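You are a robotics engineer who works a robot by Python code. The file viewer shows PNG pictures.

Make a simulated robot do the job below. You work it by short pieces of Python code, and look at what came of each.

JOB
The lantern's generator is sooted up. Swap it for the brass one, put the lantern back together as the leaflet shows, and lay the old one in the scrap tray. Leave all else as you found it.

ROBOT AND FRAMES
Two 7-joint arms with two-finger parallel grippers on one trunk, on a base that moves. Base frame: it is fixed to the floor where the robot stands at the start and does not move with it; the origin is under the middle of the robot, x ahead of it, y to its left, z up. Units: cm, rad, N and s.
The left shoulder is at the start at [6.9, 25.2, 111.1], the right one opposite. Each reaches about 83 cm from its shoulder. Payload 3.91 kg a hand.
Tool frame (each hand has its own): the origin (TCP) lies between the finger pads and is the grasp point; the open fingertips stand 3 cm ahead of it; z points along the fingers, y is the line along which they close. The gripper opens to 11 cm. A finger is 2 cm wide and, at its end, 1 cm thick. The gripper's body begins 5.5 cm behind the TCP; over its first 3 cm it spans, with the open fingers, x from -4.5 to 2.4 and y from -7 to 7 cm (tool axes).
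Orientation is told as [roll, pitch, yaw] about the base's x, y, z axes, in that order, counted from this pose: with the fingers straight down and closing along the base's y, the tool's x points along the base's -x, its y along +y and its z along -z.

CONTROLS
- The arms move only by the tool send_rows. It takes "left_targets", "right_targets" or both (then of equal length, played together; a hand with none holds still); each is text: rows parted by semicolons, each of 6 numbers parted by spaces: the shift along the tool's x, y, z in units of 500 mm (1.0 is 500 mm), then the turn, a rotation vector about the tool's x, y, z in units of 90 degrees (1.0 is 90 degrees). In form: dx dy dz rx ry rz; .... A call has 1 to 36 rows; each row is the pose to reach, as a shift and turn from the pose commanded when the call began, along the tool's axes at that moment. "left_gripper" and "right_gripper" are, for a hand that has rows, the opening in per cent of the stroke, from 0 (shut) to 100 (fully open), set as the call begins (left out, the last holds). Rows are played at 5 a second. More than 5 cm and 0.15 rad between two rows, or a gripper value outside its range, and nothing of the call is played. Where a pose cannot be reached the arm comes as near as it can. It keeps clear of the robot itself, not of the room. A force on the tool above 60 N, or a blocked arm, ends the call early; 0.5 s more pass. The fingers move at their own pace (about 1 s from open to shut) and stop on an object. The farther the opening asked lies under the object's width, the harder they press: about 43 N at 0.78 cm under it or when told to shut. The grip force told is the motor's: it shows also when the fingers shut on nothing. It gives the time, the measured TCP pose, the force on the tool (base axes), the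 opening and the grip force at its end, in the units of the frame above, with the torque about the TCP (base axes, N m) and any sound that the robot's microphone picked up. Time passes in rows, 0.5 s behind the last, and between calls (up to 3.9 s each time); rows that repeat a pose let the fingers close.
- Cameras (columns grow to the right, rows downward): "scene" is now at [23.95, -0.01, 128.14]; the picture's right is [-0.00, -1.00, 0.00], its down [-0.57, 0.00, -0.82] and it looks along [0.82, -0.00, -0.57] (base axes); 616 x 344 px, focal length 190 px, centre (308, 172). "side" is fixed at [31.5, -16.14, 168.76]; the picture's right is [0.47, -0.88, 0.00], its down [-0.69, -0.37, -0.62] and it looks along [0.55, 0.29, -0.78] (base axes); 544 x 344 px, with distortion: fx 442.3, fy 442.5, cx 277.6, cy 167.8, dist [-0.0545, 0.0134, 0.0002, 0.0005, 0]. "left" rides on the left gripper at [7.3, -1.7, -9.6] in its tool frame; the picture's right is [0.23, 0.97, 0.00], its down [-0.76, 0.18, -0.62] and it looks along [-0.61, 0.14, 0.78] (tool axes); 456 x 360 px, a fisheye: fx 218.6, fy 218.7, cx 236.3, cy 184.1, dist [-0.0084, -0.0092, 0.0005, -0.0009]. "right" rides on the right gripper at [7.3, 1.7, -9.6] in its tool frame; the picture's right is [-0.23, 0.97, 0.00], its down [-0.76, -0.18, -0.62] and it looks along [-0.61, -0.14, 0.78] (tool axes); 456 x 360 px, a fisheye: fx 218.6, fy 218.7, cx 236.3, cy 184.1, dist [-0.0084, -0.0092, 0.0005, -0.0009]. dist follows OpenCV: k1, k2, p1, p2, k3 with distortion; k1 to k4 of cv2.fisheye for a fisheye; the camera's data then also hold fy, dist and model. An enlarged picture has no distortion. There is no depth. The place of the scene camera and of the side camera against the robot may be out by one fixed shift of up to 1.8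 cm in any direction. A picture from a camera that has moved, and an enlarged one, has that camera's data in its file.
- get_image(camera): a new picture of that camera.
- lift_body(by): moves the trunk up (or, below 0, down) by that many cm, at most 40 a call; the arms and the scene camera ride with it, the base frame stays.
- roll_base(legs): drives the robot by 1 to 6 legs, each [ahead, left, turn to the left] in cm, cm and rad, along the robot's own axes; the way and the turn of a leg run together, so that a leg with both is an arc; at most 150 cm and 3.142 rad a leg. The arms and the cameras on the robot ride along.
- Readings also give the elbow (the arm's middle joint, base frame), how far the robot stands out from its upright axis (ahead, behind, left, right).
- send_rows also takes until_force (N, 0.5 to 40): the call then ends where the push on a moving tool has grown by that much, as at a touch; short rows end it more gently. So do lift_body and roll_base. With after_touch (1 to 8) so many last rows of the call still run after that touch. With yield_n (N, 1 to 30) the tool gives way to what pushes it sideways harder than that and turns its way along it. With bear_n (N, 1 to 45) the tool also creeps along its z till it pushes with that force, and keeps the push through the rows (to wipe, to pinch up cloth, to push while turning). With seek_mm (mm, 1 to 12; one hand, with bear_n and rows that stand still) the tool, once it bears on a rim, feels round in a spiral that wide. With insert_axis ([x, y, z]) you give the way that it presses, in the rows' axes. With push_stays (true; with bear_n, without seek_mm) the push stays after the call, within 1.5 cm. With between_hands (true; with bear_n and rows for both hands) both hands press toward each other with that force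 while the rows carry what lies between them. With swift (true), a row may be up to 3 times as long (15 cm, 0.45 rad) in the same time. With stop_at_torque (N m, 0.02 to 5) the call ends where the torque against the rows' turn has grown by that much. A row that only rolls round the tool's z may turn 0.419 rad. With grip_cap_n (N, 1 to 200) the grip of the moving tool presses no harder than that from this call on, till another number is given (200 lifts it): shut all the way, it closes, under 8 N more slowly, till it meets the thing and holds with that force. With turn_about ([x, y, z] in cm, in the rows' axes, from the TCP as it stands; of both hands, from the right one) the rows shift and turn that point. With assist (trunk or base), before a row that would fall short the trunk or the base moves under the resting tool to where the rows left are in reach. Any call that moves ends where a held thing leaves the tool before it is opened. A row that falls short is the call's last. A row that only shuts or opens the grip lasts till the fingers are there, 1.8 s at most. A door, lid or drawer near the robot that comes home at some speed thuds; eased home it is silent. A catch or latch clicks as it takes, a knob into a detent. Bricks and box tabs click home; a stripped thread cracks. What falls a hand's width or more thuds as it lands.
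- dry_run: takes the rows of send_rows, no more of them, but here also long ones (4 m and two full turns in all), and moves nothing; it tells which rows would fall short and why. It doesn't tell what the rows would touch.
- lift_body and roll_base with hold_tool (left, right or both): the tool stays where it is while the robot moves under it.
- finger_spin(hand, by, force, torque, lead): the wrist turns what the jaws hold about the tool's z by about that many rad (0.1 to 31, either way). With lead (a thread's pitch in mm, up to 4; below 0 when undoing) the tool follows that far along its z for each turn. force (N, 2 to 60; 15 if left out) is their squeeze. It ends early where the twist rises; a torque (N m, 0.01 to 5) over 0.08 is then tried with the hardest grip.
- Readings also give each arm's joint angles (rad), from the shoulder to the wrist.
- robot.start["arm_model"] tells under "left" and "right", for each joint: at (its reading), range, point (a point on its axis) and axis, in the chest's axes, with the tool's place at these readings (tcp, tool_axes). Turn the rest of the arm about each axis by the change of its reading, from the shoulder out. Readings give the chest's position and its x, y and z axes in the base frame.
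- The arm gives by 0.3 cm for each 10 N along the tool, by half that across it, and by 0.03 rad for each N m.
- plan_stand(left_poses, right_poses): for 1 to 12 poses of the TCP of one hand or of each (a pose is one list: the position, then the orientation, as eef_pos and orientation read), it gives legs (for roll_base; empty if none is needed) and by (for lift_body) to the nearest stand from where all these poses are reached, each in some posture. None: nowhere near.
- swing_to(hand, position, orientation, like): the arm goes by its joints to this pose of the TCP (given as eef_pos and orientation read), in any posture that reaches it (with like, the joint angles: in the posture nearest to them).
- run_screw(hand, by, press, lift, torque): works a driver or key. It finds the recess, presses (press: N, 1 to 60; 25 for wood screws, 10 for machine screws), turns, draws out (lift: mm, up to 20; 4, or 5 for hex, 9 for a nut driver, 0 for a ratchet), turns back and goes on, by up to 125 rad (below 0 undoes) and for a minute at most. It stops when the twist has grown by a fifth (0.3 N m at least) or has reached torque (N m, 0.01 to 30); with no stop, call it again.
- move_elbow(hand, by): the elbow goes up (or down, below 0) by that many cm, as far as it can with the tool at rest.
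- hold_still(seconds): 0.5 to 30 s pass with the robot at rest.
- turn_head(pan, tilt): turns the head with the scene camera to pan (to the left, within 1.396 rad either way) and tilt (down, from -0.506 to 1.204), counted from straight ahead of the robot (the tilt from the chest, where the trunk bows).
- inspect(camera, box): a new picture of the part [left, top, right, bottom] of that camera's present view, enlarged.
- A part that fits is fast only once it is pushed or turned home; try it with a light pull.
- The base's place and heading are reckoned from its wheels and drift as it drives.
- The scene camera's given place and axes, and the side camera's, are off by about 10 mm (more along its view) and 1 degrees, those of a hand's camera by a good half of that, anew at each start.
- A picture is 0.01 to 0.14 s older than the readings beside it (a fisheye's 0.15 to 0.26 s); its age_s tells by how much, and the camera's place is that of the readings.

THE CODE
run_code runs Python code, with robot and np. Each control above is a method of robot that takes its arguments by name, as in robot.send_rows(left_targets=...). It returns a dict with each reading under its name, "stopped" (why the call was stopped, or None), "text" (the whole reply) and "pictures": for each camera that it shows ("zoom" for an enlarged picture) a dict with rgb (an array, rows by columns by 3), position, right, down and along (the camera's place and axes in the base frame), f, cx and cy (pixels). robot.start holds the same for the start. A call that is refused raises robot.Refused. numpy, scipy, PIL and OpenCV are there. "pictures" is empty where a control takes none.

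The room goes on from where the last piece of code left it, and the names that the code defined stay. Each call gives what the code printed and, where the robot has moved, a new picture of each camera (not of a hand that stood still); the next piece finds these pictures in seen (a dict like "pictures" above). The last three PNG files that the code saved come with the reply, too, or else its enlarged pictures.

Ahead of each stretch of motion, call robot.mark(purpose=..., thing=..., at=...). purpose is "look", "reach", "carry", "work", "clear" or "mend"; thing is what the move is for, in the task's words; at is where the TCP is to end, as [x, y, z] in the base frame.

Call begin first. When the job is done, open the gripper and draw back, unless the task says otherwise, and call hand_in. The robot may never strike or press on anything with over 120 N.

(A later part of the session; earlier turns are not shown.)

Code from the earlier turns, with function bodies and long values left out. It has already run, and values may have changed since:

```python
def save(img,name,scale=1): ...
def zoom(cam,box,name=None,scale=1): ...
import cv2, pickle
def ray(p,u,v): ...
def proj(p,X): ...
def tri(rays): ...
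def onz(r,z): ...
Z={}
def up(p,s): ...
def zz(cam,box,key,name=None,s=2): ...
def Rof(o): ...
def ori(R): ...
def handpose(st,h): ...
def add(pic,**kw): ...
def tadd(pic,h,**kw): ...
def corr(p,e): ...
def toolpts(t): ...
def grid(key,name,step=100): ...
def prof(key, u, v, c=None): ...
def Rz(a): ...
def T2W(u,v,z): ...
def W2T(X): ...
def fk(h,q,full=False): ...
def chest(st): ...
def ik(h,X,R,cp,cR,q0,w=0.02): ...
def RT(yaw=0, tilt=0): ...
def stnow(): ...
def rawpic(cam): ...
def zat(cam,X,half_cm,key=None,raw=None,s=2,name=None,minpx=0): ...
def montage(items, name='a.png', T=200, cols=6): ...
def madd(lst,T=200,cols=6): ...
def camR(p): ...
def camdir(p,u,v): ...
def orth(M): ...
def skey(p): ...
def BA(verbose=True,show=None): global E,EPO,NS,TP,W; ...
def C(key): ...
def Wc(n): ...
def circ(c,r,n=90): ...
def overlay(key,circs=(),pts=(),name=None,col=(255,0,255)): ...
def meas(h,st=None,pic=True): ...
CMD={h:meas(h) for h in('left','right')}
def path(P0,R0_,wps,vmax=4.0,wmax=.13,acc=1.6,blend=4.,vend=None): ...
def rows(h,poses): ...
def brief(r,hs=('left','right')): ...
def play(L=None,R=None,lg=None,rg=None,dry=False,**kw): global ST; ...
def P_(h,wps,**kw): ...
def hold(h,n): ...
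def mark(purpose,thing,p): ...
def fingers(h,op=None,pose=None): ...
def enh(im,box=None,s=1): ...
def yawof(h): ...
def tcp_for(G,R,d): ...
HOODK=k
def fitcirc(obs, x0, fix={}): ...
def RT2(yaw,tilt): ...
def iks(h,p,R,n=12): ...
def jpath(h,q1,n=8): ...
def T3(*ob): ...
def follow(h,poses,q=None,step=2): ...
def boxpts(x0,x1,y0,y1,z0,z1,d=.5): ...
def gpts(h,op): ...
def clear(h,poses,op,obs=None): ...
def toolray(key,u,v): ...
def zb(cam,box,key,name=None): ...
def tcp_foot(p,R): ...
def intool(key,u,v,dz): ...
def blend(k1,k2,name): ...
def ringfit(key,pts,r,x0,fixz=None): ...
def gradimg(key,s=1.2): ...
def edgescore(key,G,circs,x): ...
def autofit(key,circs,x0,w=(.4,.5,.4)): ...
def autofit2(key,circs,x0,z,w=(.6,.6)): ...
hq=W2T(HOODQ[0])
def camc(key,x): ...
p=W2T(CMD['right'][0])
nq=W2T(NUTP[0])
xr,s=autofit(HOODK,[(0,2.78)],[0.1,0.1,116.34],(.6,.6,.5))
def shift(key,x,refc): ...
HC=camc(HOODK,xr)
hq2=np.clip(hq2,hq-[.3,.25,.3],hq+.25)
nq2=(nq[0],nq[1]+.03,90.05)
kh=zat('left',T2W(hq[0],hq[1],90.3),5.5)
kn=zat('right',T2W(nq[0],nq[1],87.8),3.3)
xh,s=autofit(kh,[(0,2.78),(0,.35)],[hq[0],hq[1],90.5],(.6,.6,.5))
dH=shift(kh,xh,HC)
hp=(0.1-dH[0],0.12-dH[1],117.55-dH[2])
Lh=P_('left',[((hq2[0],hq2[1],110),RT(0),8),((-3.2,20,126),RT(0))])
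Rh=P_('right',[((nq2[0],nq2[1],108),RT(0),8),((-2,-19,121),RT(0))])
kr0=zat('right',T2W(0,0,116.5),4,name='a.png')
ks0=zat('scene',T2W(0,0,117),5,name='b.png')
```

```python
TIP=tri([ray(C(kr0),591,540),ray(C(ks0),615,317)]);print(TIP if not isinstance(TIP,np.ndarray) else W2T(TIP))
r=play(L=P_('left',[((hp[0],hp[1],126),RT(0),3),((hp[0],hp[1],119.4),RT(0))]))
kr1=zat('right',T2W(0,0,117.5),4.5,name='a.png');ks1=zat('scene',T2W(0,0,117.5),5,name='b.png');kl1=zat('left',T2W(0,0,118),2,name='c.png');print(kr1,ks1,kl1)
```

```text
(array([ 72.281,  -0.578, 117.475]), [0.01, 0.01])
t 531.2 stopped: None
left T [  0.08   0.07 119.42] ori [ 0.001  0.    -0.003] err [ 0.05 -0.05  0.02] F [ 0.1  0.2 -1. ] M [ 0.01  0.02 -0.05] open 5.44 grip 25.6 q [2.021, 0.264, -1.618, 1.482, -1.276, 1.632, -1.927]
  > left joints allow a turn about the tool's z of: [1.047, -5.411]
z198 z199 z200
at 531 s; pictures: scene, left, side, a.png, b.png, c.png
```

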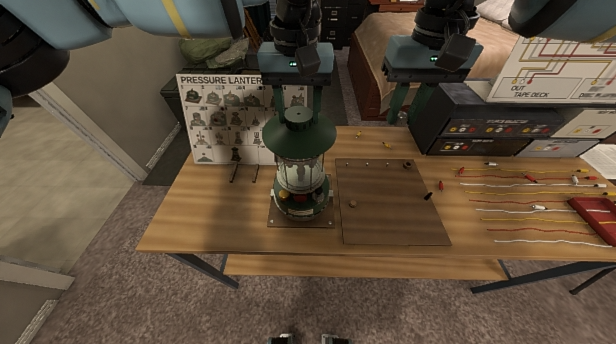

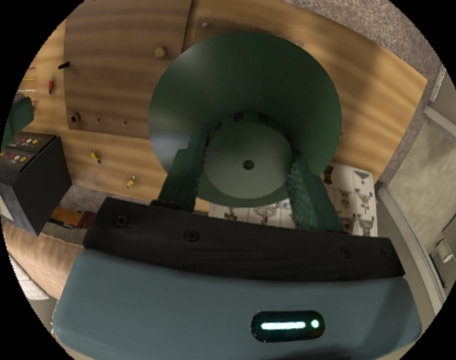

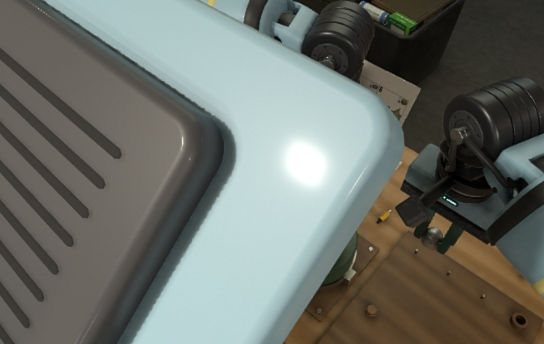

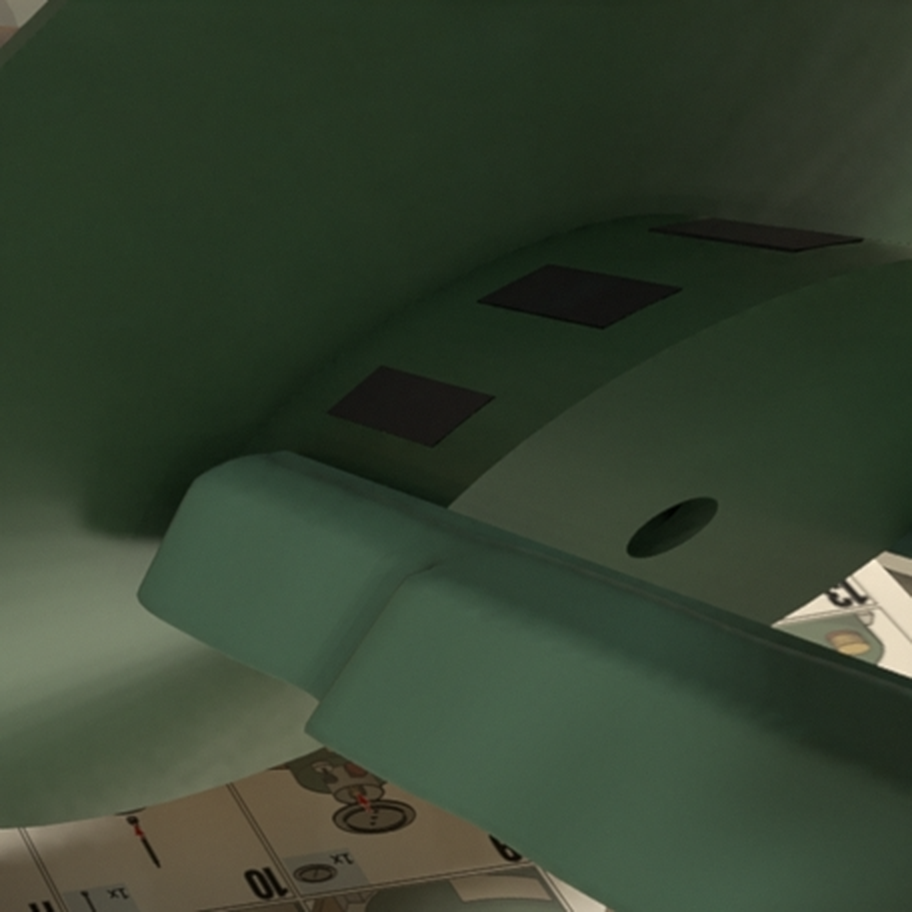

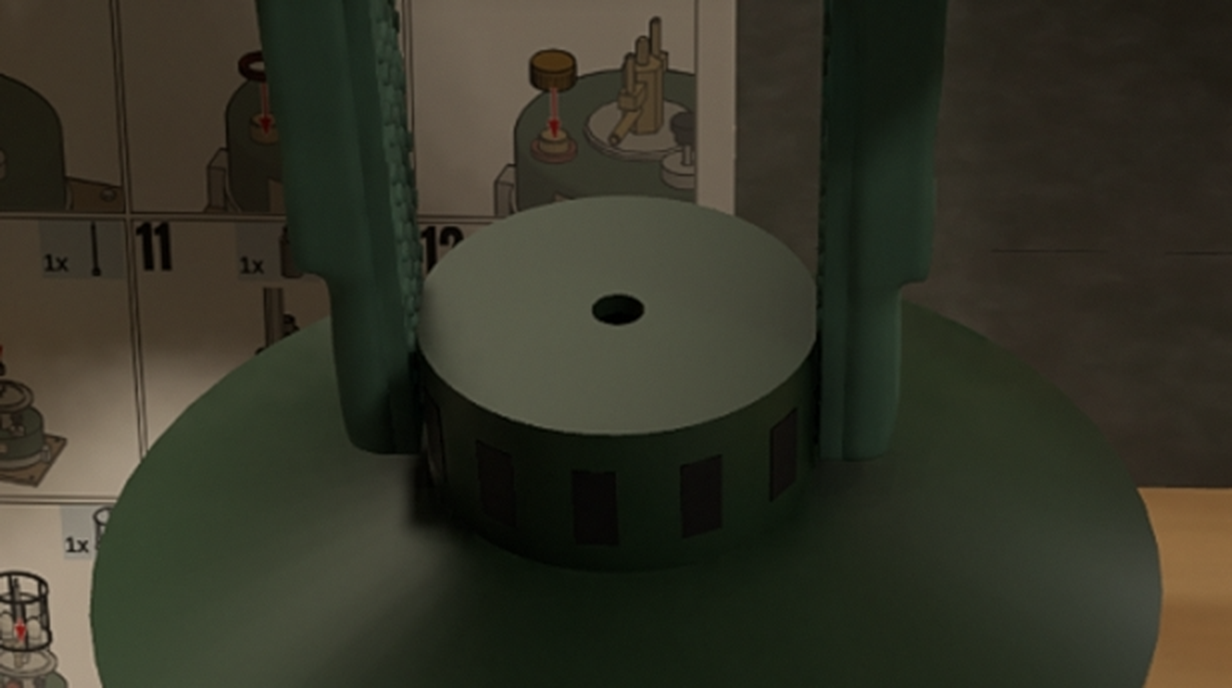

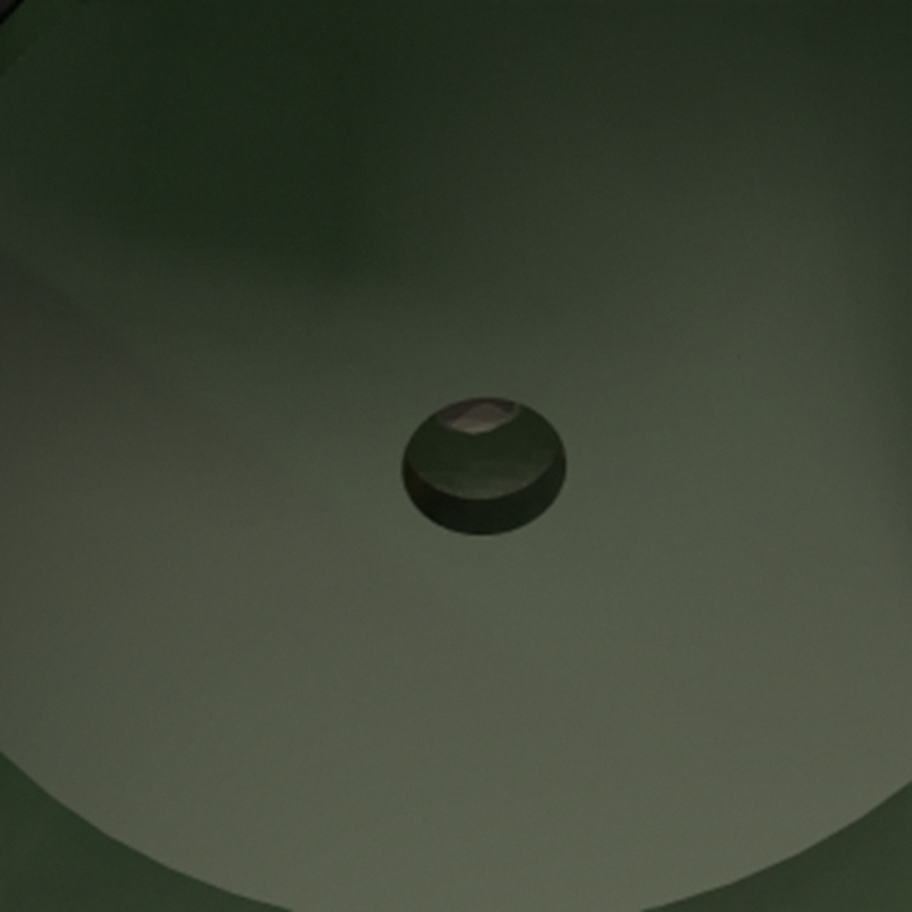

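```python
Hh=tri([ray(C(kr1),672,527),ray(C(ks1),618,309)]);print(W2T(Hh[0]),Hh[1],W2T(TIP[0]))
for a,b in((kr0,kr1),(ks0,ks1)):print(W2T(C(a)['position']),W2T(C(b)['position']))
# static check points
print(ray(C(kr0),845,620)[1],ray(C(kr1),845,594)[1]);print(ray(C(ks0),550,35)[1],ray(C(ks1),553,66)[1])
d=W2T(TIP[0])-W2T(Hh[0]);print(d)
```

```text
[ -0.214  -0.042 118.329] [0.1, 0.1] [ -0.009  -0.004 117.475]
[ -9.22  -17.466 129.326] [ -9.314 -17.456 129.496]
[-32.437  -2.421 139.804] [-32.444  -2.433 139.784]
[ 0.588  0.677 -0.442] [ 0.592  0.677 -0.439]
[ 0.865 -0.118 -0.488] [ 0.865 -0.119 -0.487]
[ 0.205  0.038 -0.853]
at 531 s; pictures: none, as the robot has not moved
```

```python
def warpto(k_from,k_to):
    a,b=Z[k_from],Z[k_to]
    def KR(p): return np.array([[p['f'],0,p['cx']],[0,p['f'],p['cy']],[0,0,1]])@np.array([p['right'],p['down'],p['along']])
    Hm=KR(b)@np.linalg.inv(KR(a));h,w=b['rgb'].shape[:2]
    return cv2.warpPerspective(a['rgb'],Hm,(w,h)),Hm
def tmatch(im0,im1,box,m=25):
    x0,y0,x1,y1=box;t=cv2.cvtColor(im1[y0:y1,x0:x1],cv2.COLOR_RGB2GRAY);S=cv2.cvtColor(im0[max(0,y0-m):y1+m,max(0,x0-m):x1+m],cv2.COLOR_RGB2GRAY)
    rs=cv2.matchTemplate(S,t,cv2.TM_CCOEFF_NORMED);j,i=np.unravel_index(rs.argmax(),rs.shape);return np.array([i+max(0,x0-m)-x0,j+max(0,y0-m)-y0]),rs.max()
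w,Hm=warpto(kr1,kr0)
def hp_(Hm,p):q=Hm@np.array([p[0],p[1],1.]);return q[:2]/q[2]
for c0 in((845,612),(370,815),(260,880)):
    q=hp_(Hm,c0).astype(int);print(q,tmatch(Z[kr0]['rgb'],w,(q[0]-30,q[1]-22,q[0]+30,min(q[1]+22,885))) if q[1]<890 else None)
w2,Hm2=warpto(ks1,ks0)
for c0 in((555,100),(640,90),(120,250)):
    q=hp_(Hm2,c0).astype(int);print(q,tmatch(Z[ks0]['rgb'],w2,(q[0]-35,q[1]-30,q[0]+35,q[1]+30)))
print(hp_(Hm,(672,527)),hp_(Hm2,(618,309)))
```

```text
[848 648] (array([-1, -7]), np.float32(0.90293))
[368 851] (array([ 0, -5]), np.float32(0.90957737))
[256 917] None
[552  66] (array([1, 1]), np.float32(0.98872066))
[637  56] (array([1, 1]), np.float32(0.95873696))
[114 217] (array([1, 1]), np.float32(0.98350626))
[674.164 561.657] [615.42  276.758]
at 531 s; pictures: none, as the robot has not moved
```

```python
Hh=tri([ray(C(kr0),673.7,555.5),ray(C(ks0),616.4,277.8)]);d=W2T(TIP[0])-W2T(Hh[0]);print(W2T(Hh[0]),Hh[1],d)
d=np.clip(d,-.15,.15)
h2=(hp[0]+d[0],hp[1]+d[1],117.3)
r=play(L=P_('left',[((h2[0],h2[1],119.25),RT(0),.05),(h2,RT(0))],vmax=.25),until_force=3)
kr1=zat('right',T2W(0,0,116.5),4.5,name='a.png');ks1=zat('scene',T2W(0,0,113),9,name='b.png');kl1=zat('left',T2W(0,0,116.5),3,name='c.png');print(kr1,ks1,kl1)
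```

```text
[ -0.15   -0.056 118.202] [0.02, 0.02] [ 0.141  0.052 -0.726]
t 533.8 stopped: stopped in row 9 (left hand): the force on the tool changed by as much as was asked; the commanded pose now lies on the row's line, as far along as the tool got
left T [  0.1    0.17 117.56] ori [ 0.001  0.    -0.003] err [-0.06  0.01  0.26] F [-1.3  0.5  0. ] M [ 0.    0.04 -0.01] open 5.44 grip 26.2 q [1.991, 0.267, -1.632, 1.497, -1.302, 1.607, -1.922]
  > left joints allow a turn about the tool's z of: [1.047, -5.411]
  > stopped in row 9 (left hand): the force on the tool changed by as much as was asked; the commanded pose now lies on the row's line, as far along as the tool got
z201 z202 z203
at 534 s; pictures: scene, left, side, a.png, b.png, c.png
```

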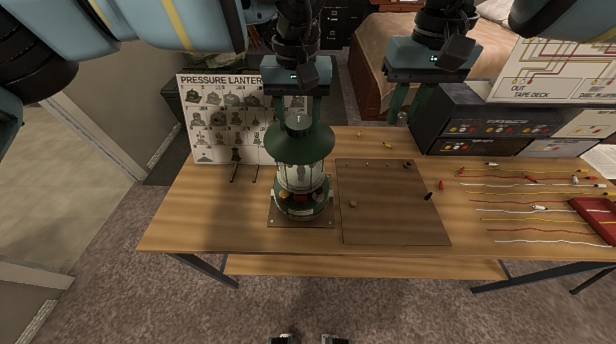

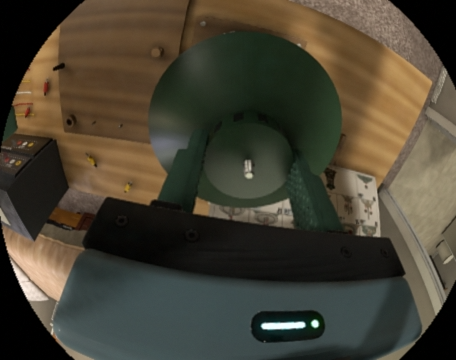

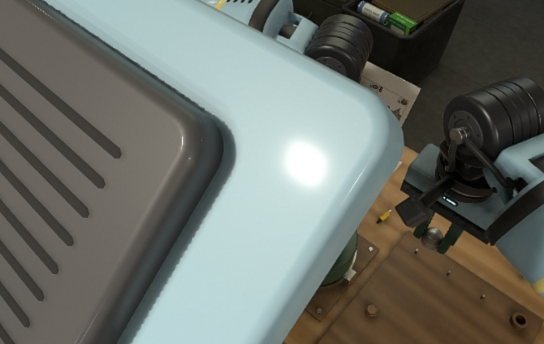

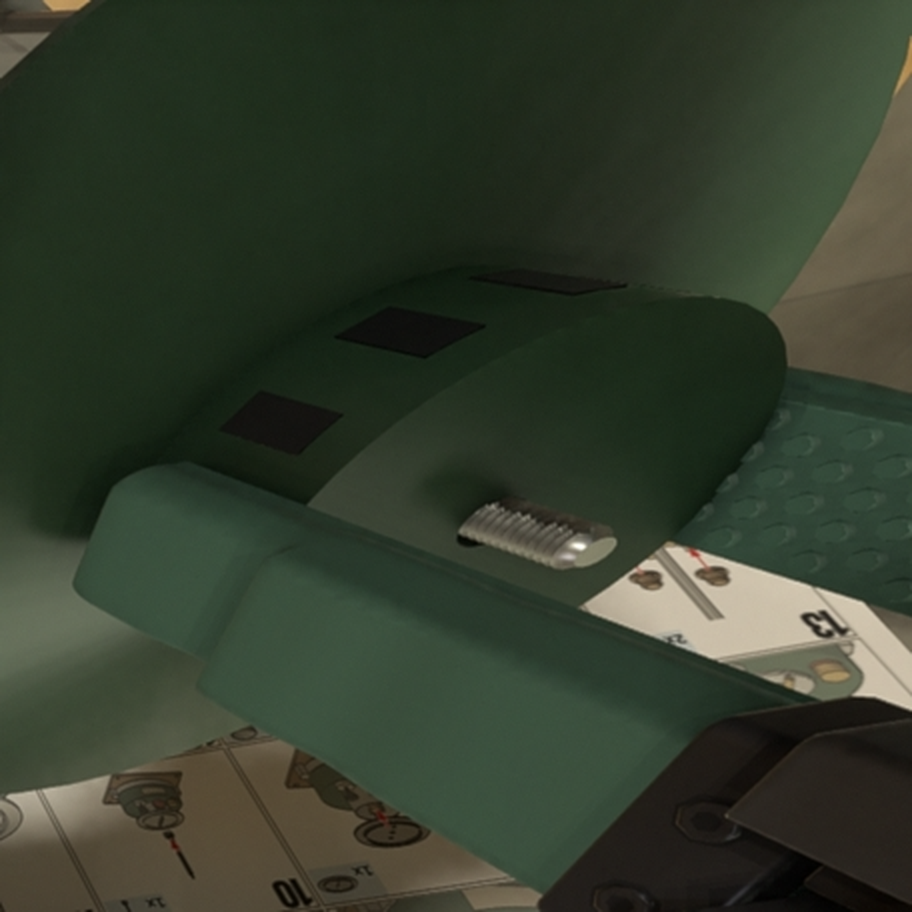

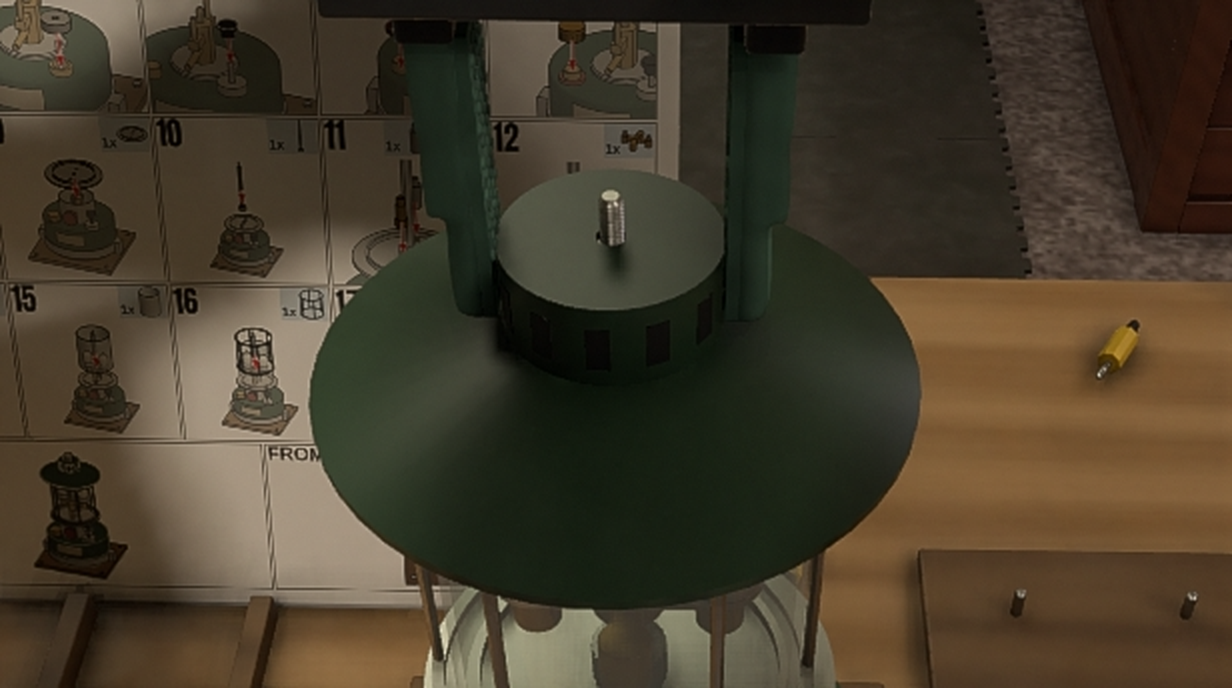

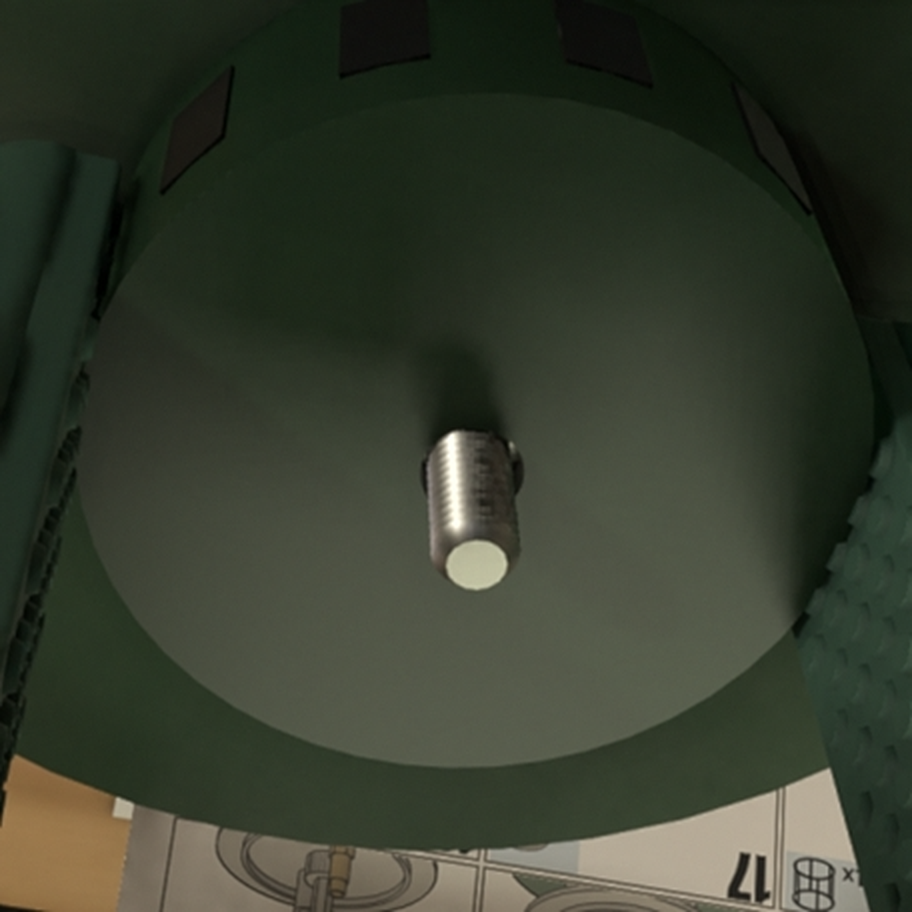

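```python
p=W2T(CMD['left'][0]);mark('clear','hood',(-3,24,121.5))
r=play(L=hold('left',2),lg=72)
Lh=P_('left',[((p[0],p[1],124),RT(0),2.5),((-3,24,121.5),RT(0))])
Y0=0.85;ZH=117.5+1.0+3.55
Rh=hold('right',4)+P_('right',[((0.05,-4,124),RT(Y0*.8),3),((0.08,0.08,ZH),RT(Y0))],vmax=3)
n=max(len(Lh),len(Rh));print([round(float(np.linalg.norm(Lh[min(i,len(Lh)-1)][0]-Rh[min(i,len(Rh)-1)][0])),1) for i in range(n)]);print([np.round(W2T(a),1).tolist() for a,b in Rh])
rr=play(L=Lh,R=Rh,dry=True)
if 'every row' in rr['text']:
    mark('carry','nut',(0.08,0.08,120.3))
    r=play(L=Lh,R=Rh)
    kl=zat('left',T2W(0,0,118.3),3.5,name='a.png');ks=zat('scene',T2W(0,0,118.3),3.5,name='b.png');kr=zat('right',T2W(0,0,118.5),3.5,name='c.png');print(kl,ks,kr)
```

```text
t 534.5 stopped: None
left T [  0.1    0.16 117.56] ori [ 0.001  0.    -0.003] err [-0.01 -0.02  0.01] F [0.3 0.7 0.6] M [ 0.02 -0.04  0.01] open 7.99 grip 0.0 q [1.991, 0.267, -1.632, 1.497, -1.302, 1.607, -1.922]
  > left joints allow a turn about the tool's z of: [1.047, -5.411]
[19.4, 19.3, 20.7, 24.3, 27.0, 28.5, 29.7, 31.0, 31.1, 29.7, 27.3, 25.0, 24.1]
[[-2.0, -19.0, 121.0], [-2.0, -19.0, 121.0], [-2.0, -19.0, 121.0], [-2.0, -19.0, 121.0], [-1.9, -18.0, 121.2], [-1.6, -15.7, 121.7], [-1.2, -13.2, 122.2], [-0.9, -10.6, 122.7], [-0.5, -8.1, 123.2], [-0.2, -5.5, 123.7], [0.0, -3.0, 123.4], [0.1, -0.8, 122.5], [0.1, 0.1, 122.0]]
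13 every row is in reach
t 537.6 stopped: None
left T [ -2.86  23.81 121.37] ori [ 0.001  0.    -0.003] err [ 0.14 -0.19 -0.13] F [-0.5  0.6  0.1] M [-0.03  0.01  0.01] open 7.99 grip 0.0 q [2.059, 0.901, -1.587, 1.813, -1.295, 1.77, -2.21]
right T [ -0.     0.05 122.06] ori [-0.004  0.     0.847] err [-0.08 -0.03  0.01] F [ 0.4  0.4 -0.7] M [-0.04 -0.01  0.04] open 2.38 grip 27.3 q [2.004, 0.066, -1.515, 1.271, -1.311, 1.726, -2.752]
  > left joints allow a turn about the tool's z of: [0.698, -5.411]
  > right joints allow a turn about the tool's z of: [6.109, -0.175]
z204 z205 z206
at 538 s; pictures: scene, right, left, side, a.png, b.png, c.png
```

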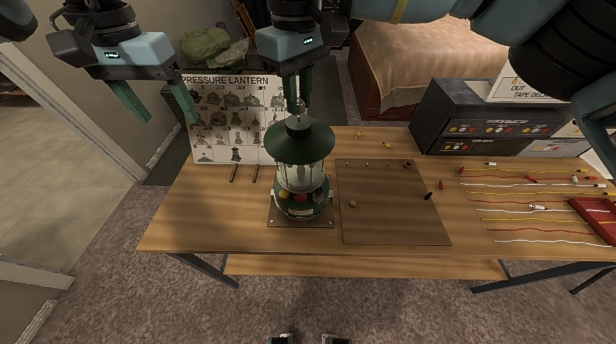

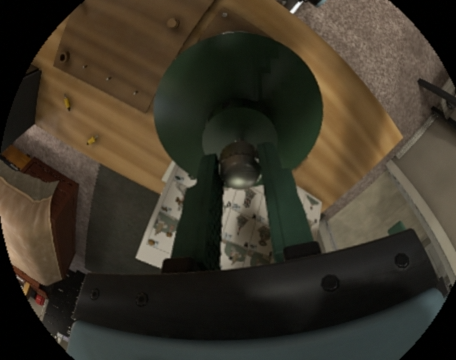

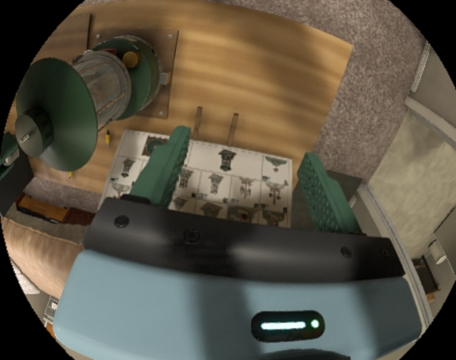

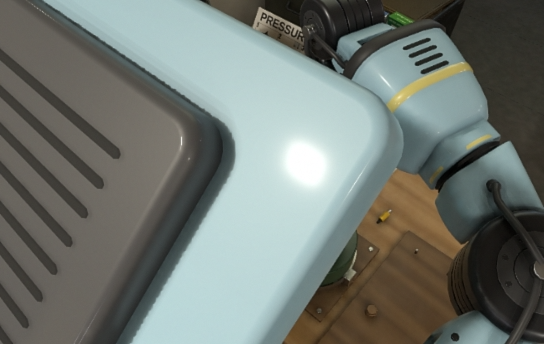

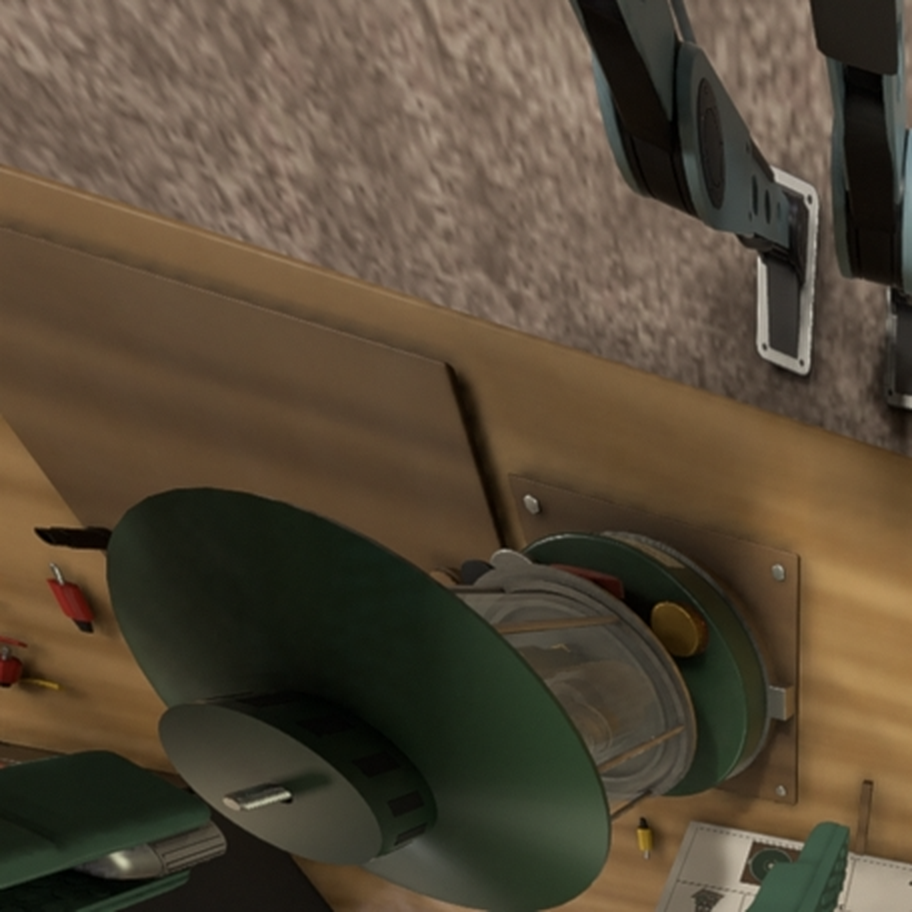

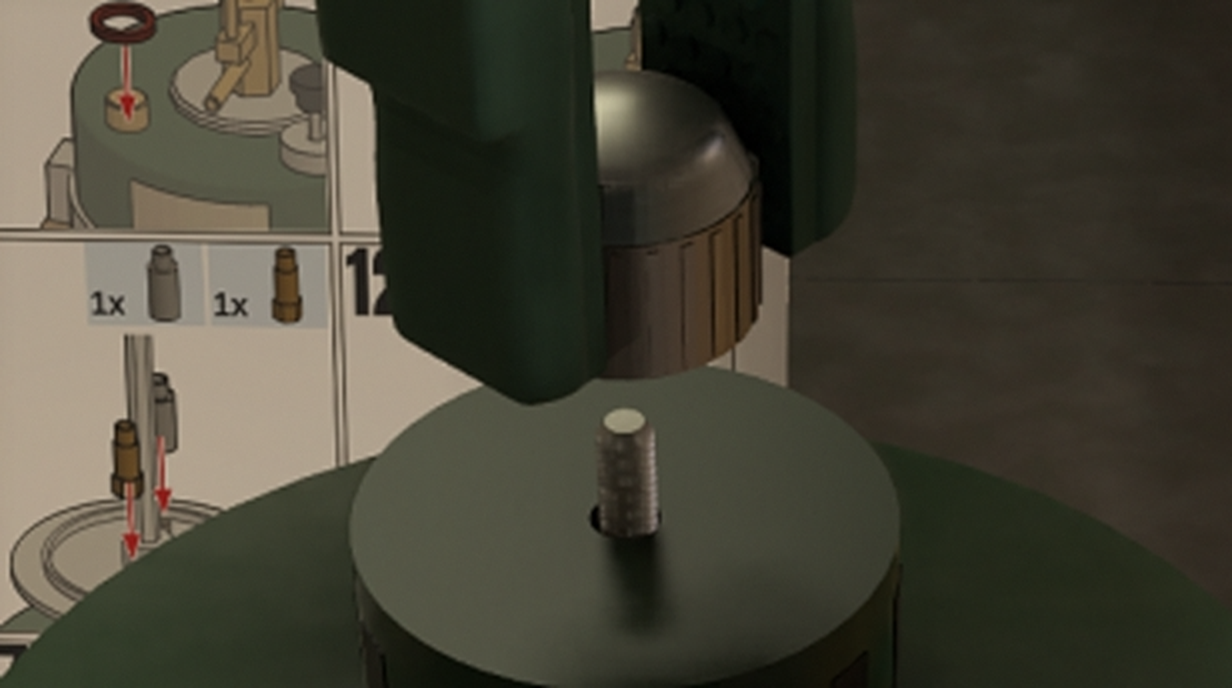

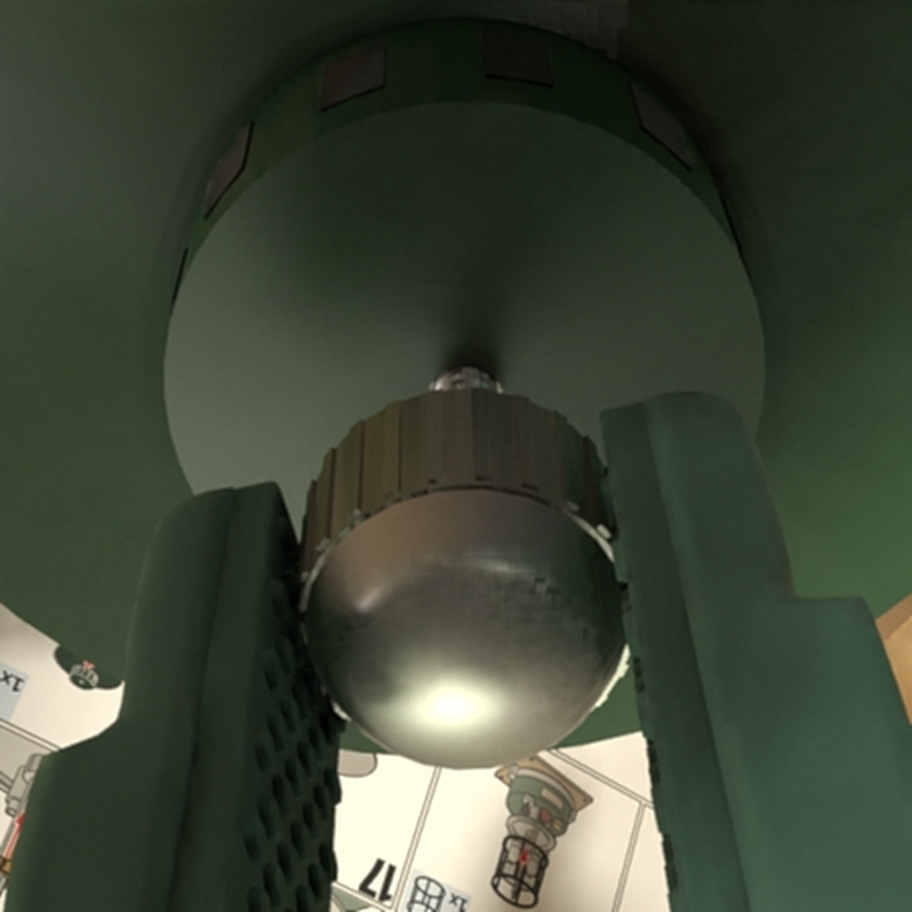

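```python
def azim(key,pts,ref):
    # signed sideways distance (cm) of each ray from the vertical line through ref
    out=[]
    for px in pts:
        o,d=ray(C(key),*px);n=np.array([-d[1],d[0],0]);n/=np.linalg.norm(n);out.append(float(-(ref-o)@n))
    return np.round(out,3),np.round(W2T(T2W(0,0,0)+n),2)
O=T2W(0,0,117.5)
kl2=zb('left',[0,110,60,190],'nl','a.png')
print('scene rod',azim(ks,[(596,445),(656,445),(623,420)],O),'nut edge',azim(ks,[(762,220),(761,295)],O),'chim',azim(ks,[(349,520),(901,520)],O))
print('right rod',azim(kr,[(430,388),(503,388)],O),'nut',azim(kr,[(302,600),(631,640)],O),'chim',azim(kr,[(164,370),(766,360)],O))
xb,s=autofit(ks,[(0,1.3)],[0,0,118.5],(.3,.3,.3));print(xb,s)
overlay(ks,[(0,0,118.5,1.3),(0,0,119.95,1.27),(0,0,116.32,2.78),(0,0,117.48,.22)],name='b.png')
overlay(kr,[(0.1,0.15,118.5,1.3),(0.1,0.15,119.95,1.27),(0.1,0.15,116.32,2.78)],name='c.png')
```

```text
scene rod (array([ 0.251, -0.345, -0.028]), array([-0.07,  1.  ,  0.  ])) nut edge (array([-1.425, -1.408]), array([-0.03,  1.  ,  0.  ])) chim (array([ 2.765, -2.799]), array([0.01, 1.  , 0.  ]))
right rod (array([-0.189,  0.461]), array([-0.65,  0.76,  0.  ])) nut (array([-1.135,  1.222]), array([-0.73,  0.69,  0.  ])) chim (array([-2.472,  2.66 ]), array([-0.85,  0.52,  0.  ]))
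[ -0.028  -0.106 118.795] 0.012855326792111505
at 538 s; pictures: a.png, b.png, c.png
```

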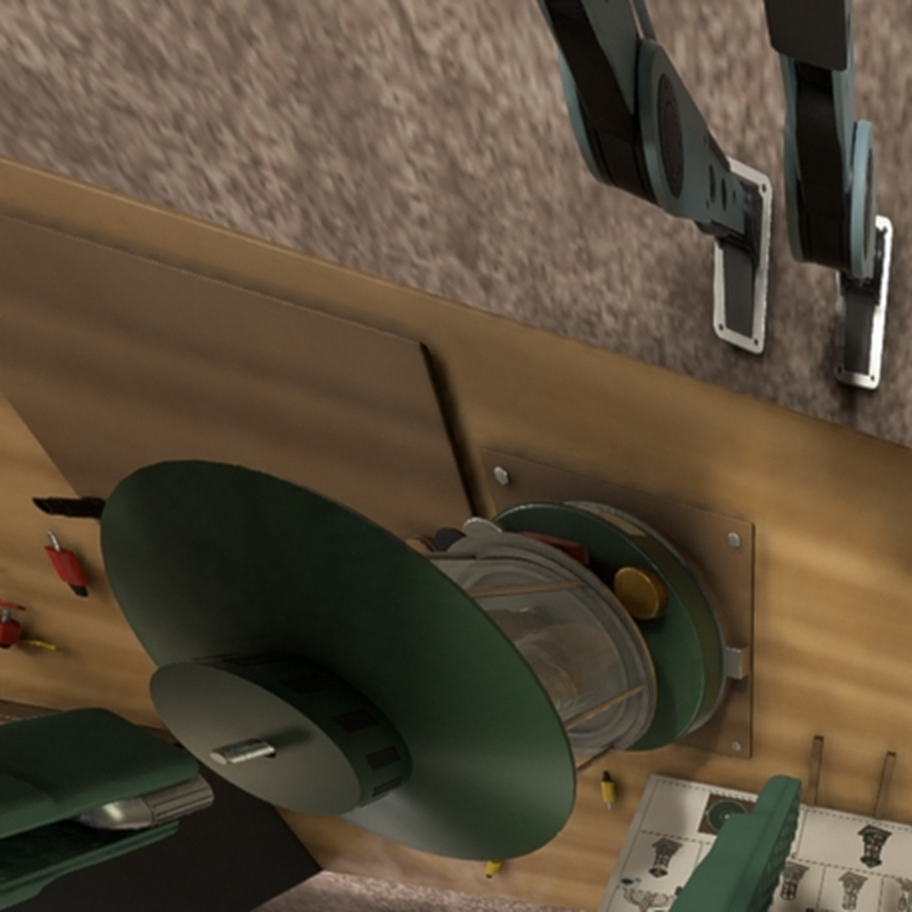

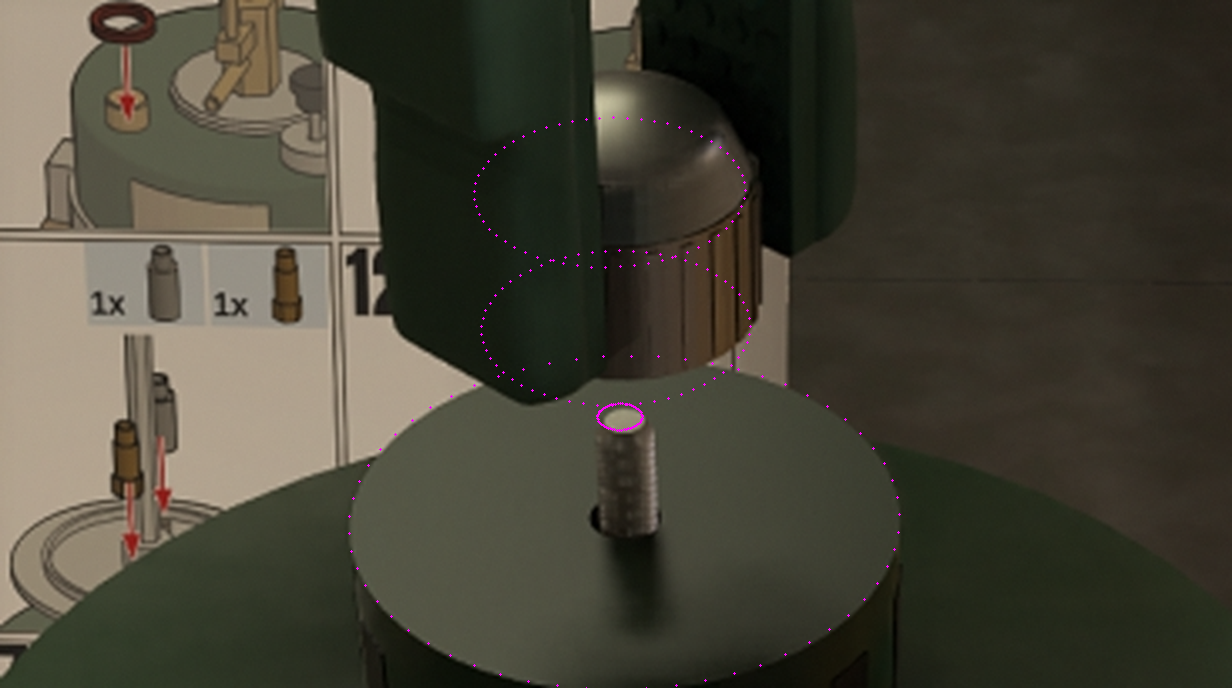

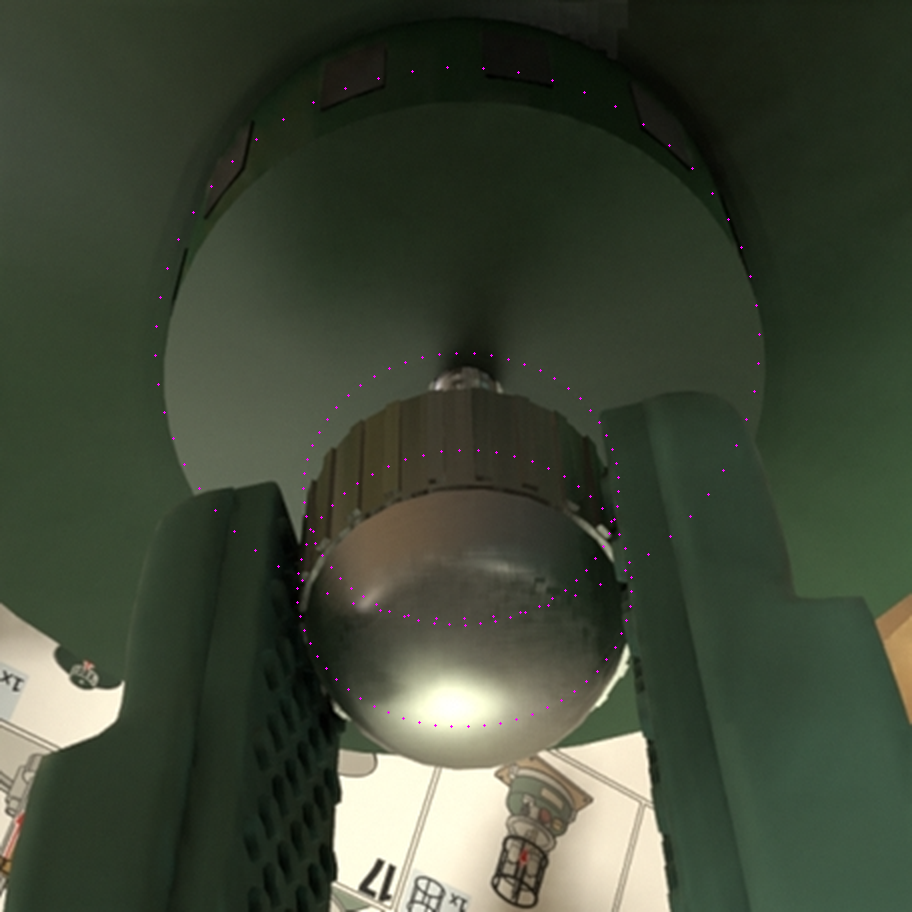

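```python
NC=[0.05,0.17]
r=play(R=P_('right',[((NC[0],NC[1],121.6),RT(Y0),.1),((NC[0],NC[1],119.8),RT(Y0))],vmax=.25),until_force=2.5)
ks=zat('scene',T2W(0,0,117.5),3.5,name='b.png');kr=zat('right',T2W(0,0,117.5),3.5,name='c.png');print(ks,kr)
print('nut edge',W2T(CMD['right'][0]))
```

```text
t 540.2 stopped: stopped in row 10 (right hand): the force on the tool changed by as much as was asked; the commanded pose now lies on the row's line, as far along as the tool got
right T [  0.11   0.09 120.01] ori [-0.003  0.     0.847] err [ 0.06 -0.08  0.21] F [ 1.9 -0.1  0.1] M [ 0.04  0.01 -0.04] open 2.37 grip 27.5 q [1.972, 0.073, -1.532, 1.302, -1.333, 1.695, -2.737]
  > right joints allow a turn about the tool's z of: [6.109, -0.175]
  > stopped in row 10 (right hand): the force on the tool changed by as much as was asked; the commanded pose now lies on the row's line, as far along as the tool got
z207 z208
nut edge [  0.11    0.156 120.036]
at 540 s; pictures: scene, right, side, b.png, c.png
```

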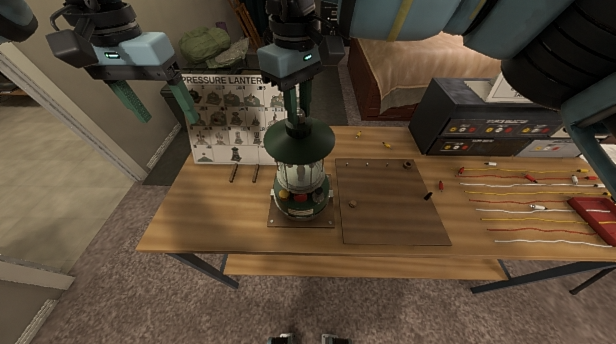

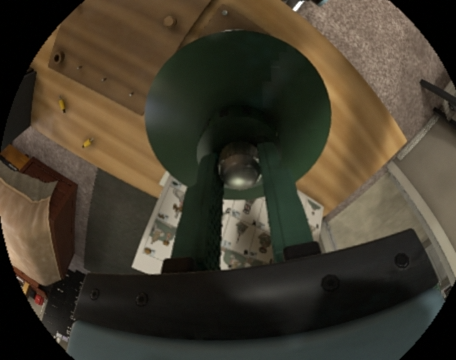

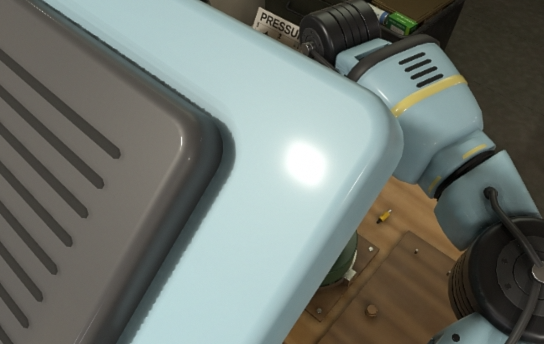

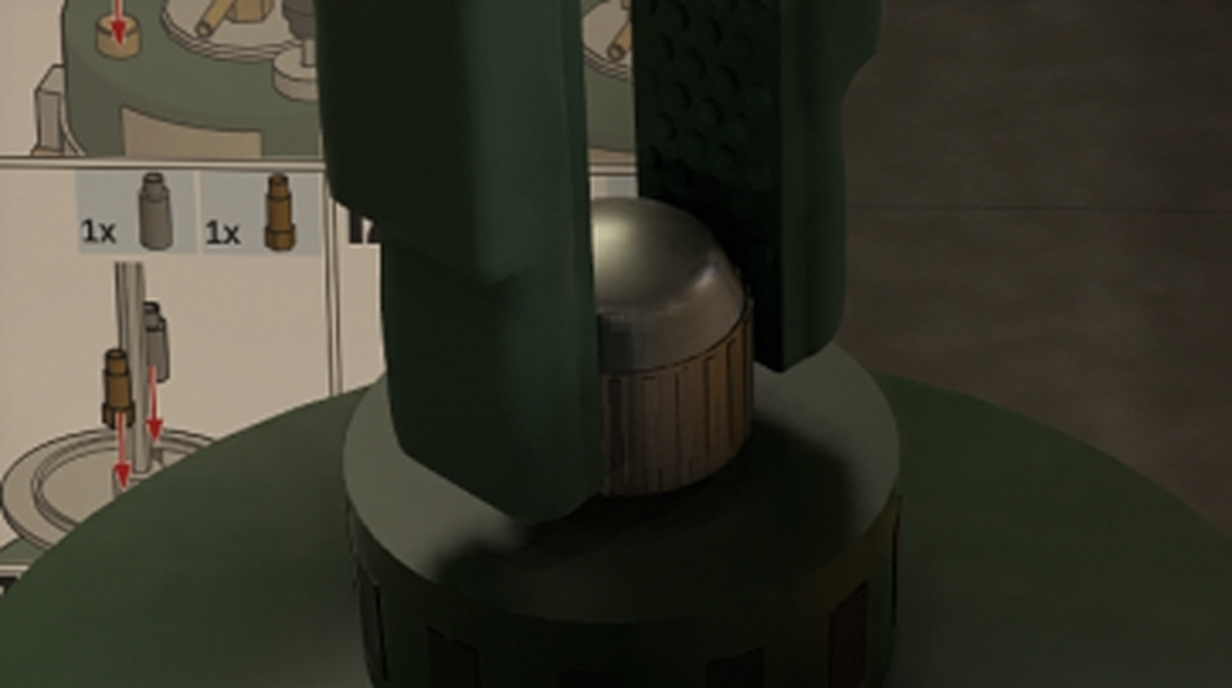

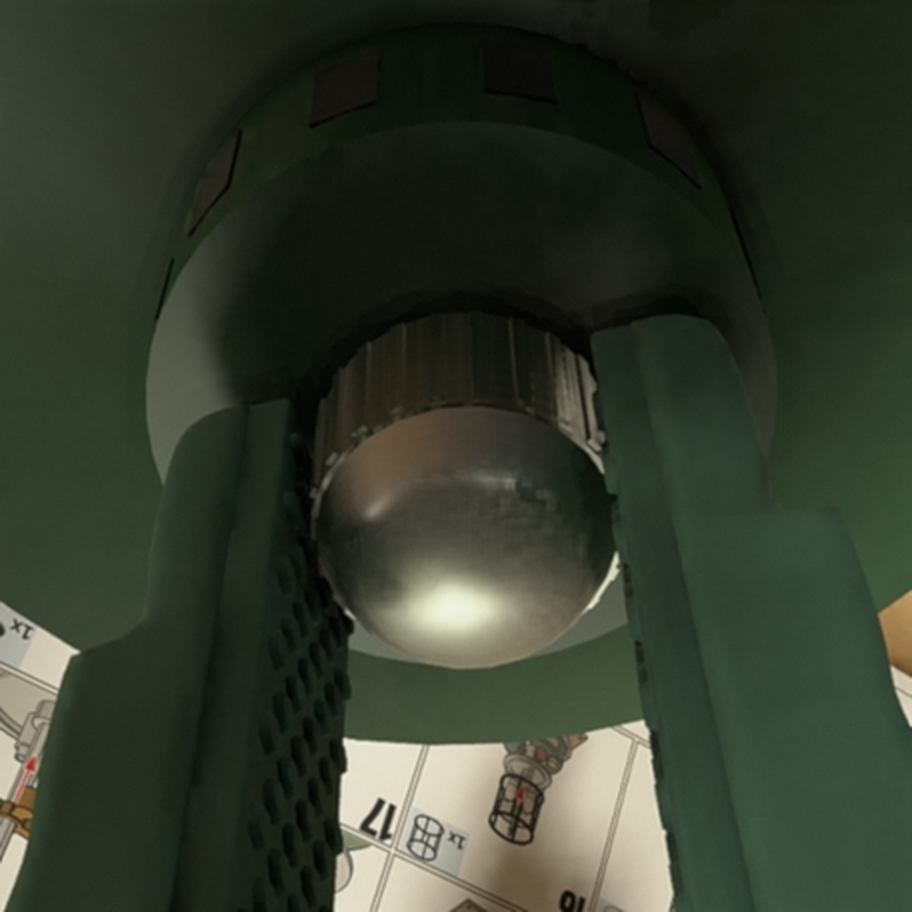

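```python
def zr():return W2T(meas('right')[0])[2]
def spinrows(y0,y1,z0,z1,step=.38):
    d=abs(y1-y0);prof_=[.12,.26];n=int(np.ceil((d-2*sum(prof_))/step));st=prof_+[(d-2*sum(prof_))/n]*n+prof_[::-1]
    s=np.cumsum(st)/d
    return [(T2W(NC[0],NC[1],z0+(z1-z0)*a),RT(y0+(y1-y0)*a)) for a in s]
zc=120.02;CMD['right']=(T2W(NC[0],NC[1],zc),RT(Y0));Y1=Y0-5.6
mark('work','nut',(NC[0],NC[1],119.6))
r=play(R=spinrows(Y0,Y1,zc,zc,.3),bear_n=4,stop_at_torque=.15)
print(r['text'])
ks=zat('scene',T2W(0,0,117.5),3.5,name='b.png');kr=zat('right',T2W(0,0,117.5),3.5,name='c.png');print(ks,kr)
```

```text
t 544.9 stopped: None
right T [  0.12   0.18 119.88] ori [-0.     0.001  1.525] err [ 0.07  0.01 -0.14] F [1.  0.9 3.2] M [-0.02 -0.01  0.03] open 2.31 grip 24.7 q [2.3, 0.003, -2.028, 1.302, -0.864, 1.365, 2.702]
  > right joints allow a turn about the tool's z of: [0.524, -5.76]
time_s: 544.9
left_eef_pos: [74.94, 23.27, 121.36]
left_orientation: [0.001, 0.0, -0.234]
left_contact_force: [0.0, -0.1, 0.8]
left_wrist_torque: [0.0, 0.0, 0.0]
left_opening: 7.99
left_grasp_force: 0.0
left_joint angles: [2.059, 0.901, -1.587, 1.813, -1.295, 1.77, -2.21]
left_elbow: [60.26, 49.57, 133.55]
right_eef_pos: [72.45, -0.43, 119.88]
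right_orientation: [0.0, 0.001, 1.294]
right_contact_force: [1.2, 0.6, 3.2]
right_wrist_torque: [-0.02, -0.01, 0.03]
right_opening: 2.31
right_grasp_force: 24.7
right_joint angles: [2.3, 0.003, -2.028, 1.302, -0.864, 1.365, 2.702]
right_elbow: [50.7, -21.97, 143.28]
right joints allow a turn about the tool's z of: [0.524, -5.76]
trunk travel left (down, up): [-51.1, 0.4]
robot x, y, heading: [27.59, 6.56, -0.233]
stands out: [51.0, 28.0, 56.2, 31.7]
chest position: [26.17, 6.86, 126.14]
chest axes: [[0.965, -0.2238, -0.1368], [0.2259, 0.9742, -0.0001], [0.1333, -0.0308, 0.9906]]
head pan, tilt: [-0.002, 0.901]
z209 z210
at 545 s; pictures: scene, right, side, b.png, c.png
```

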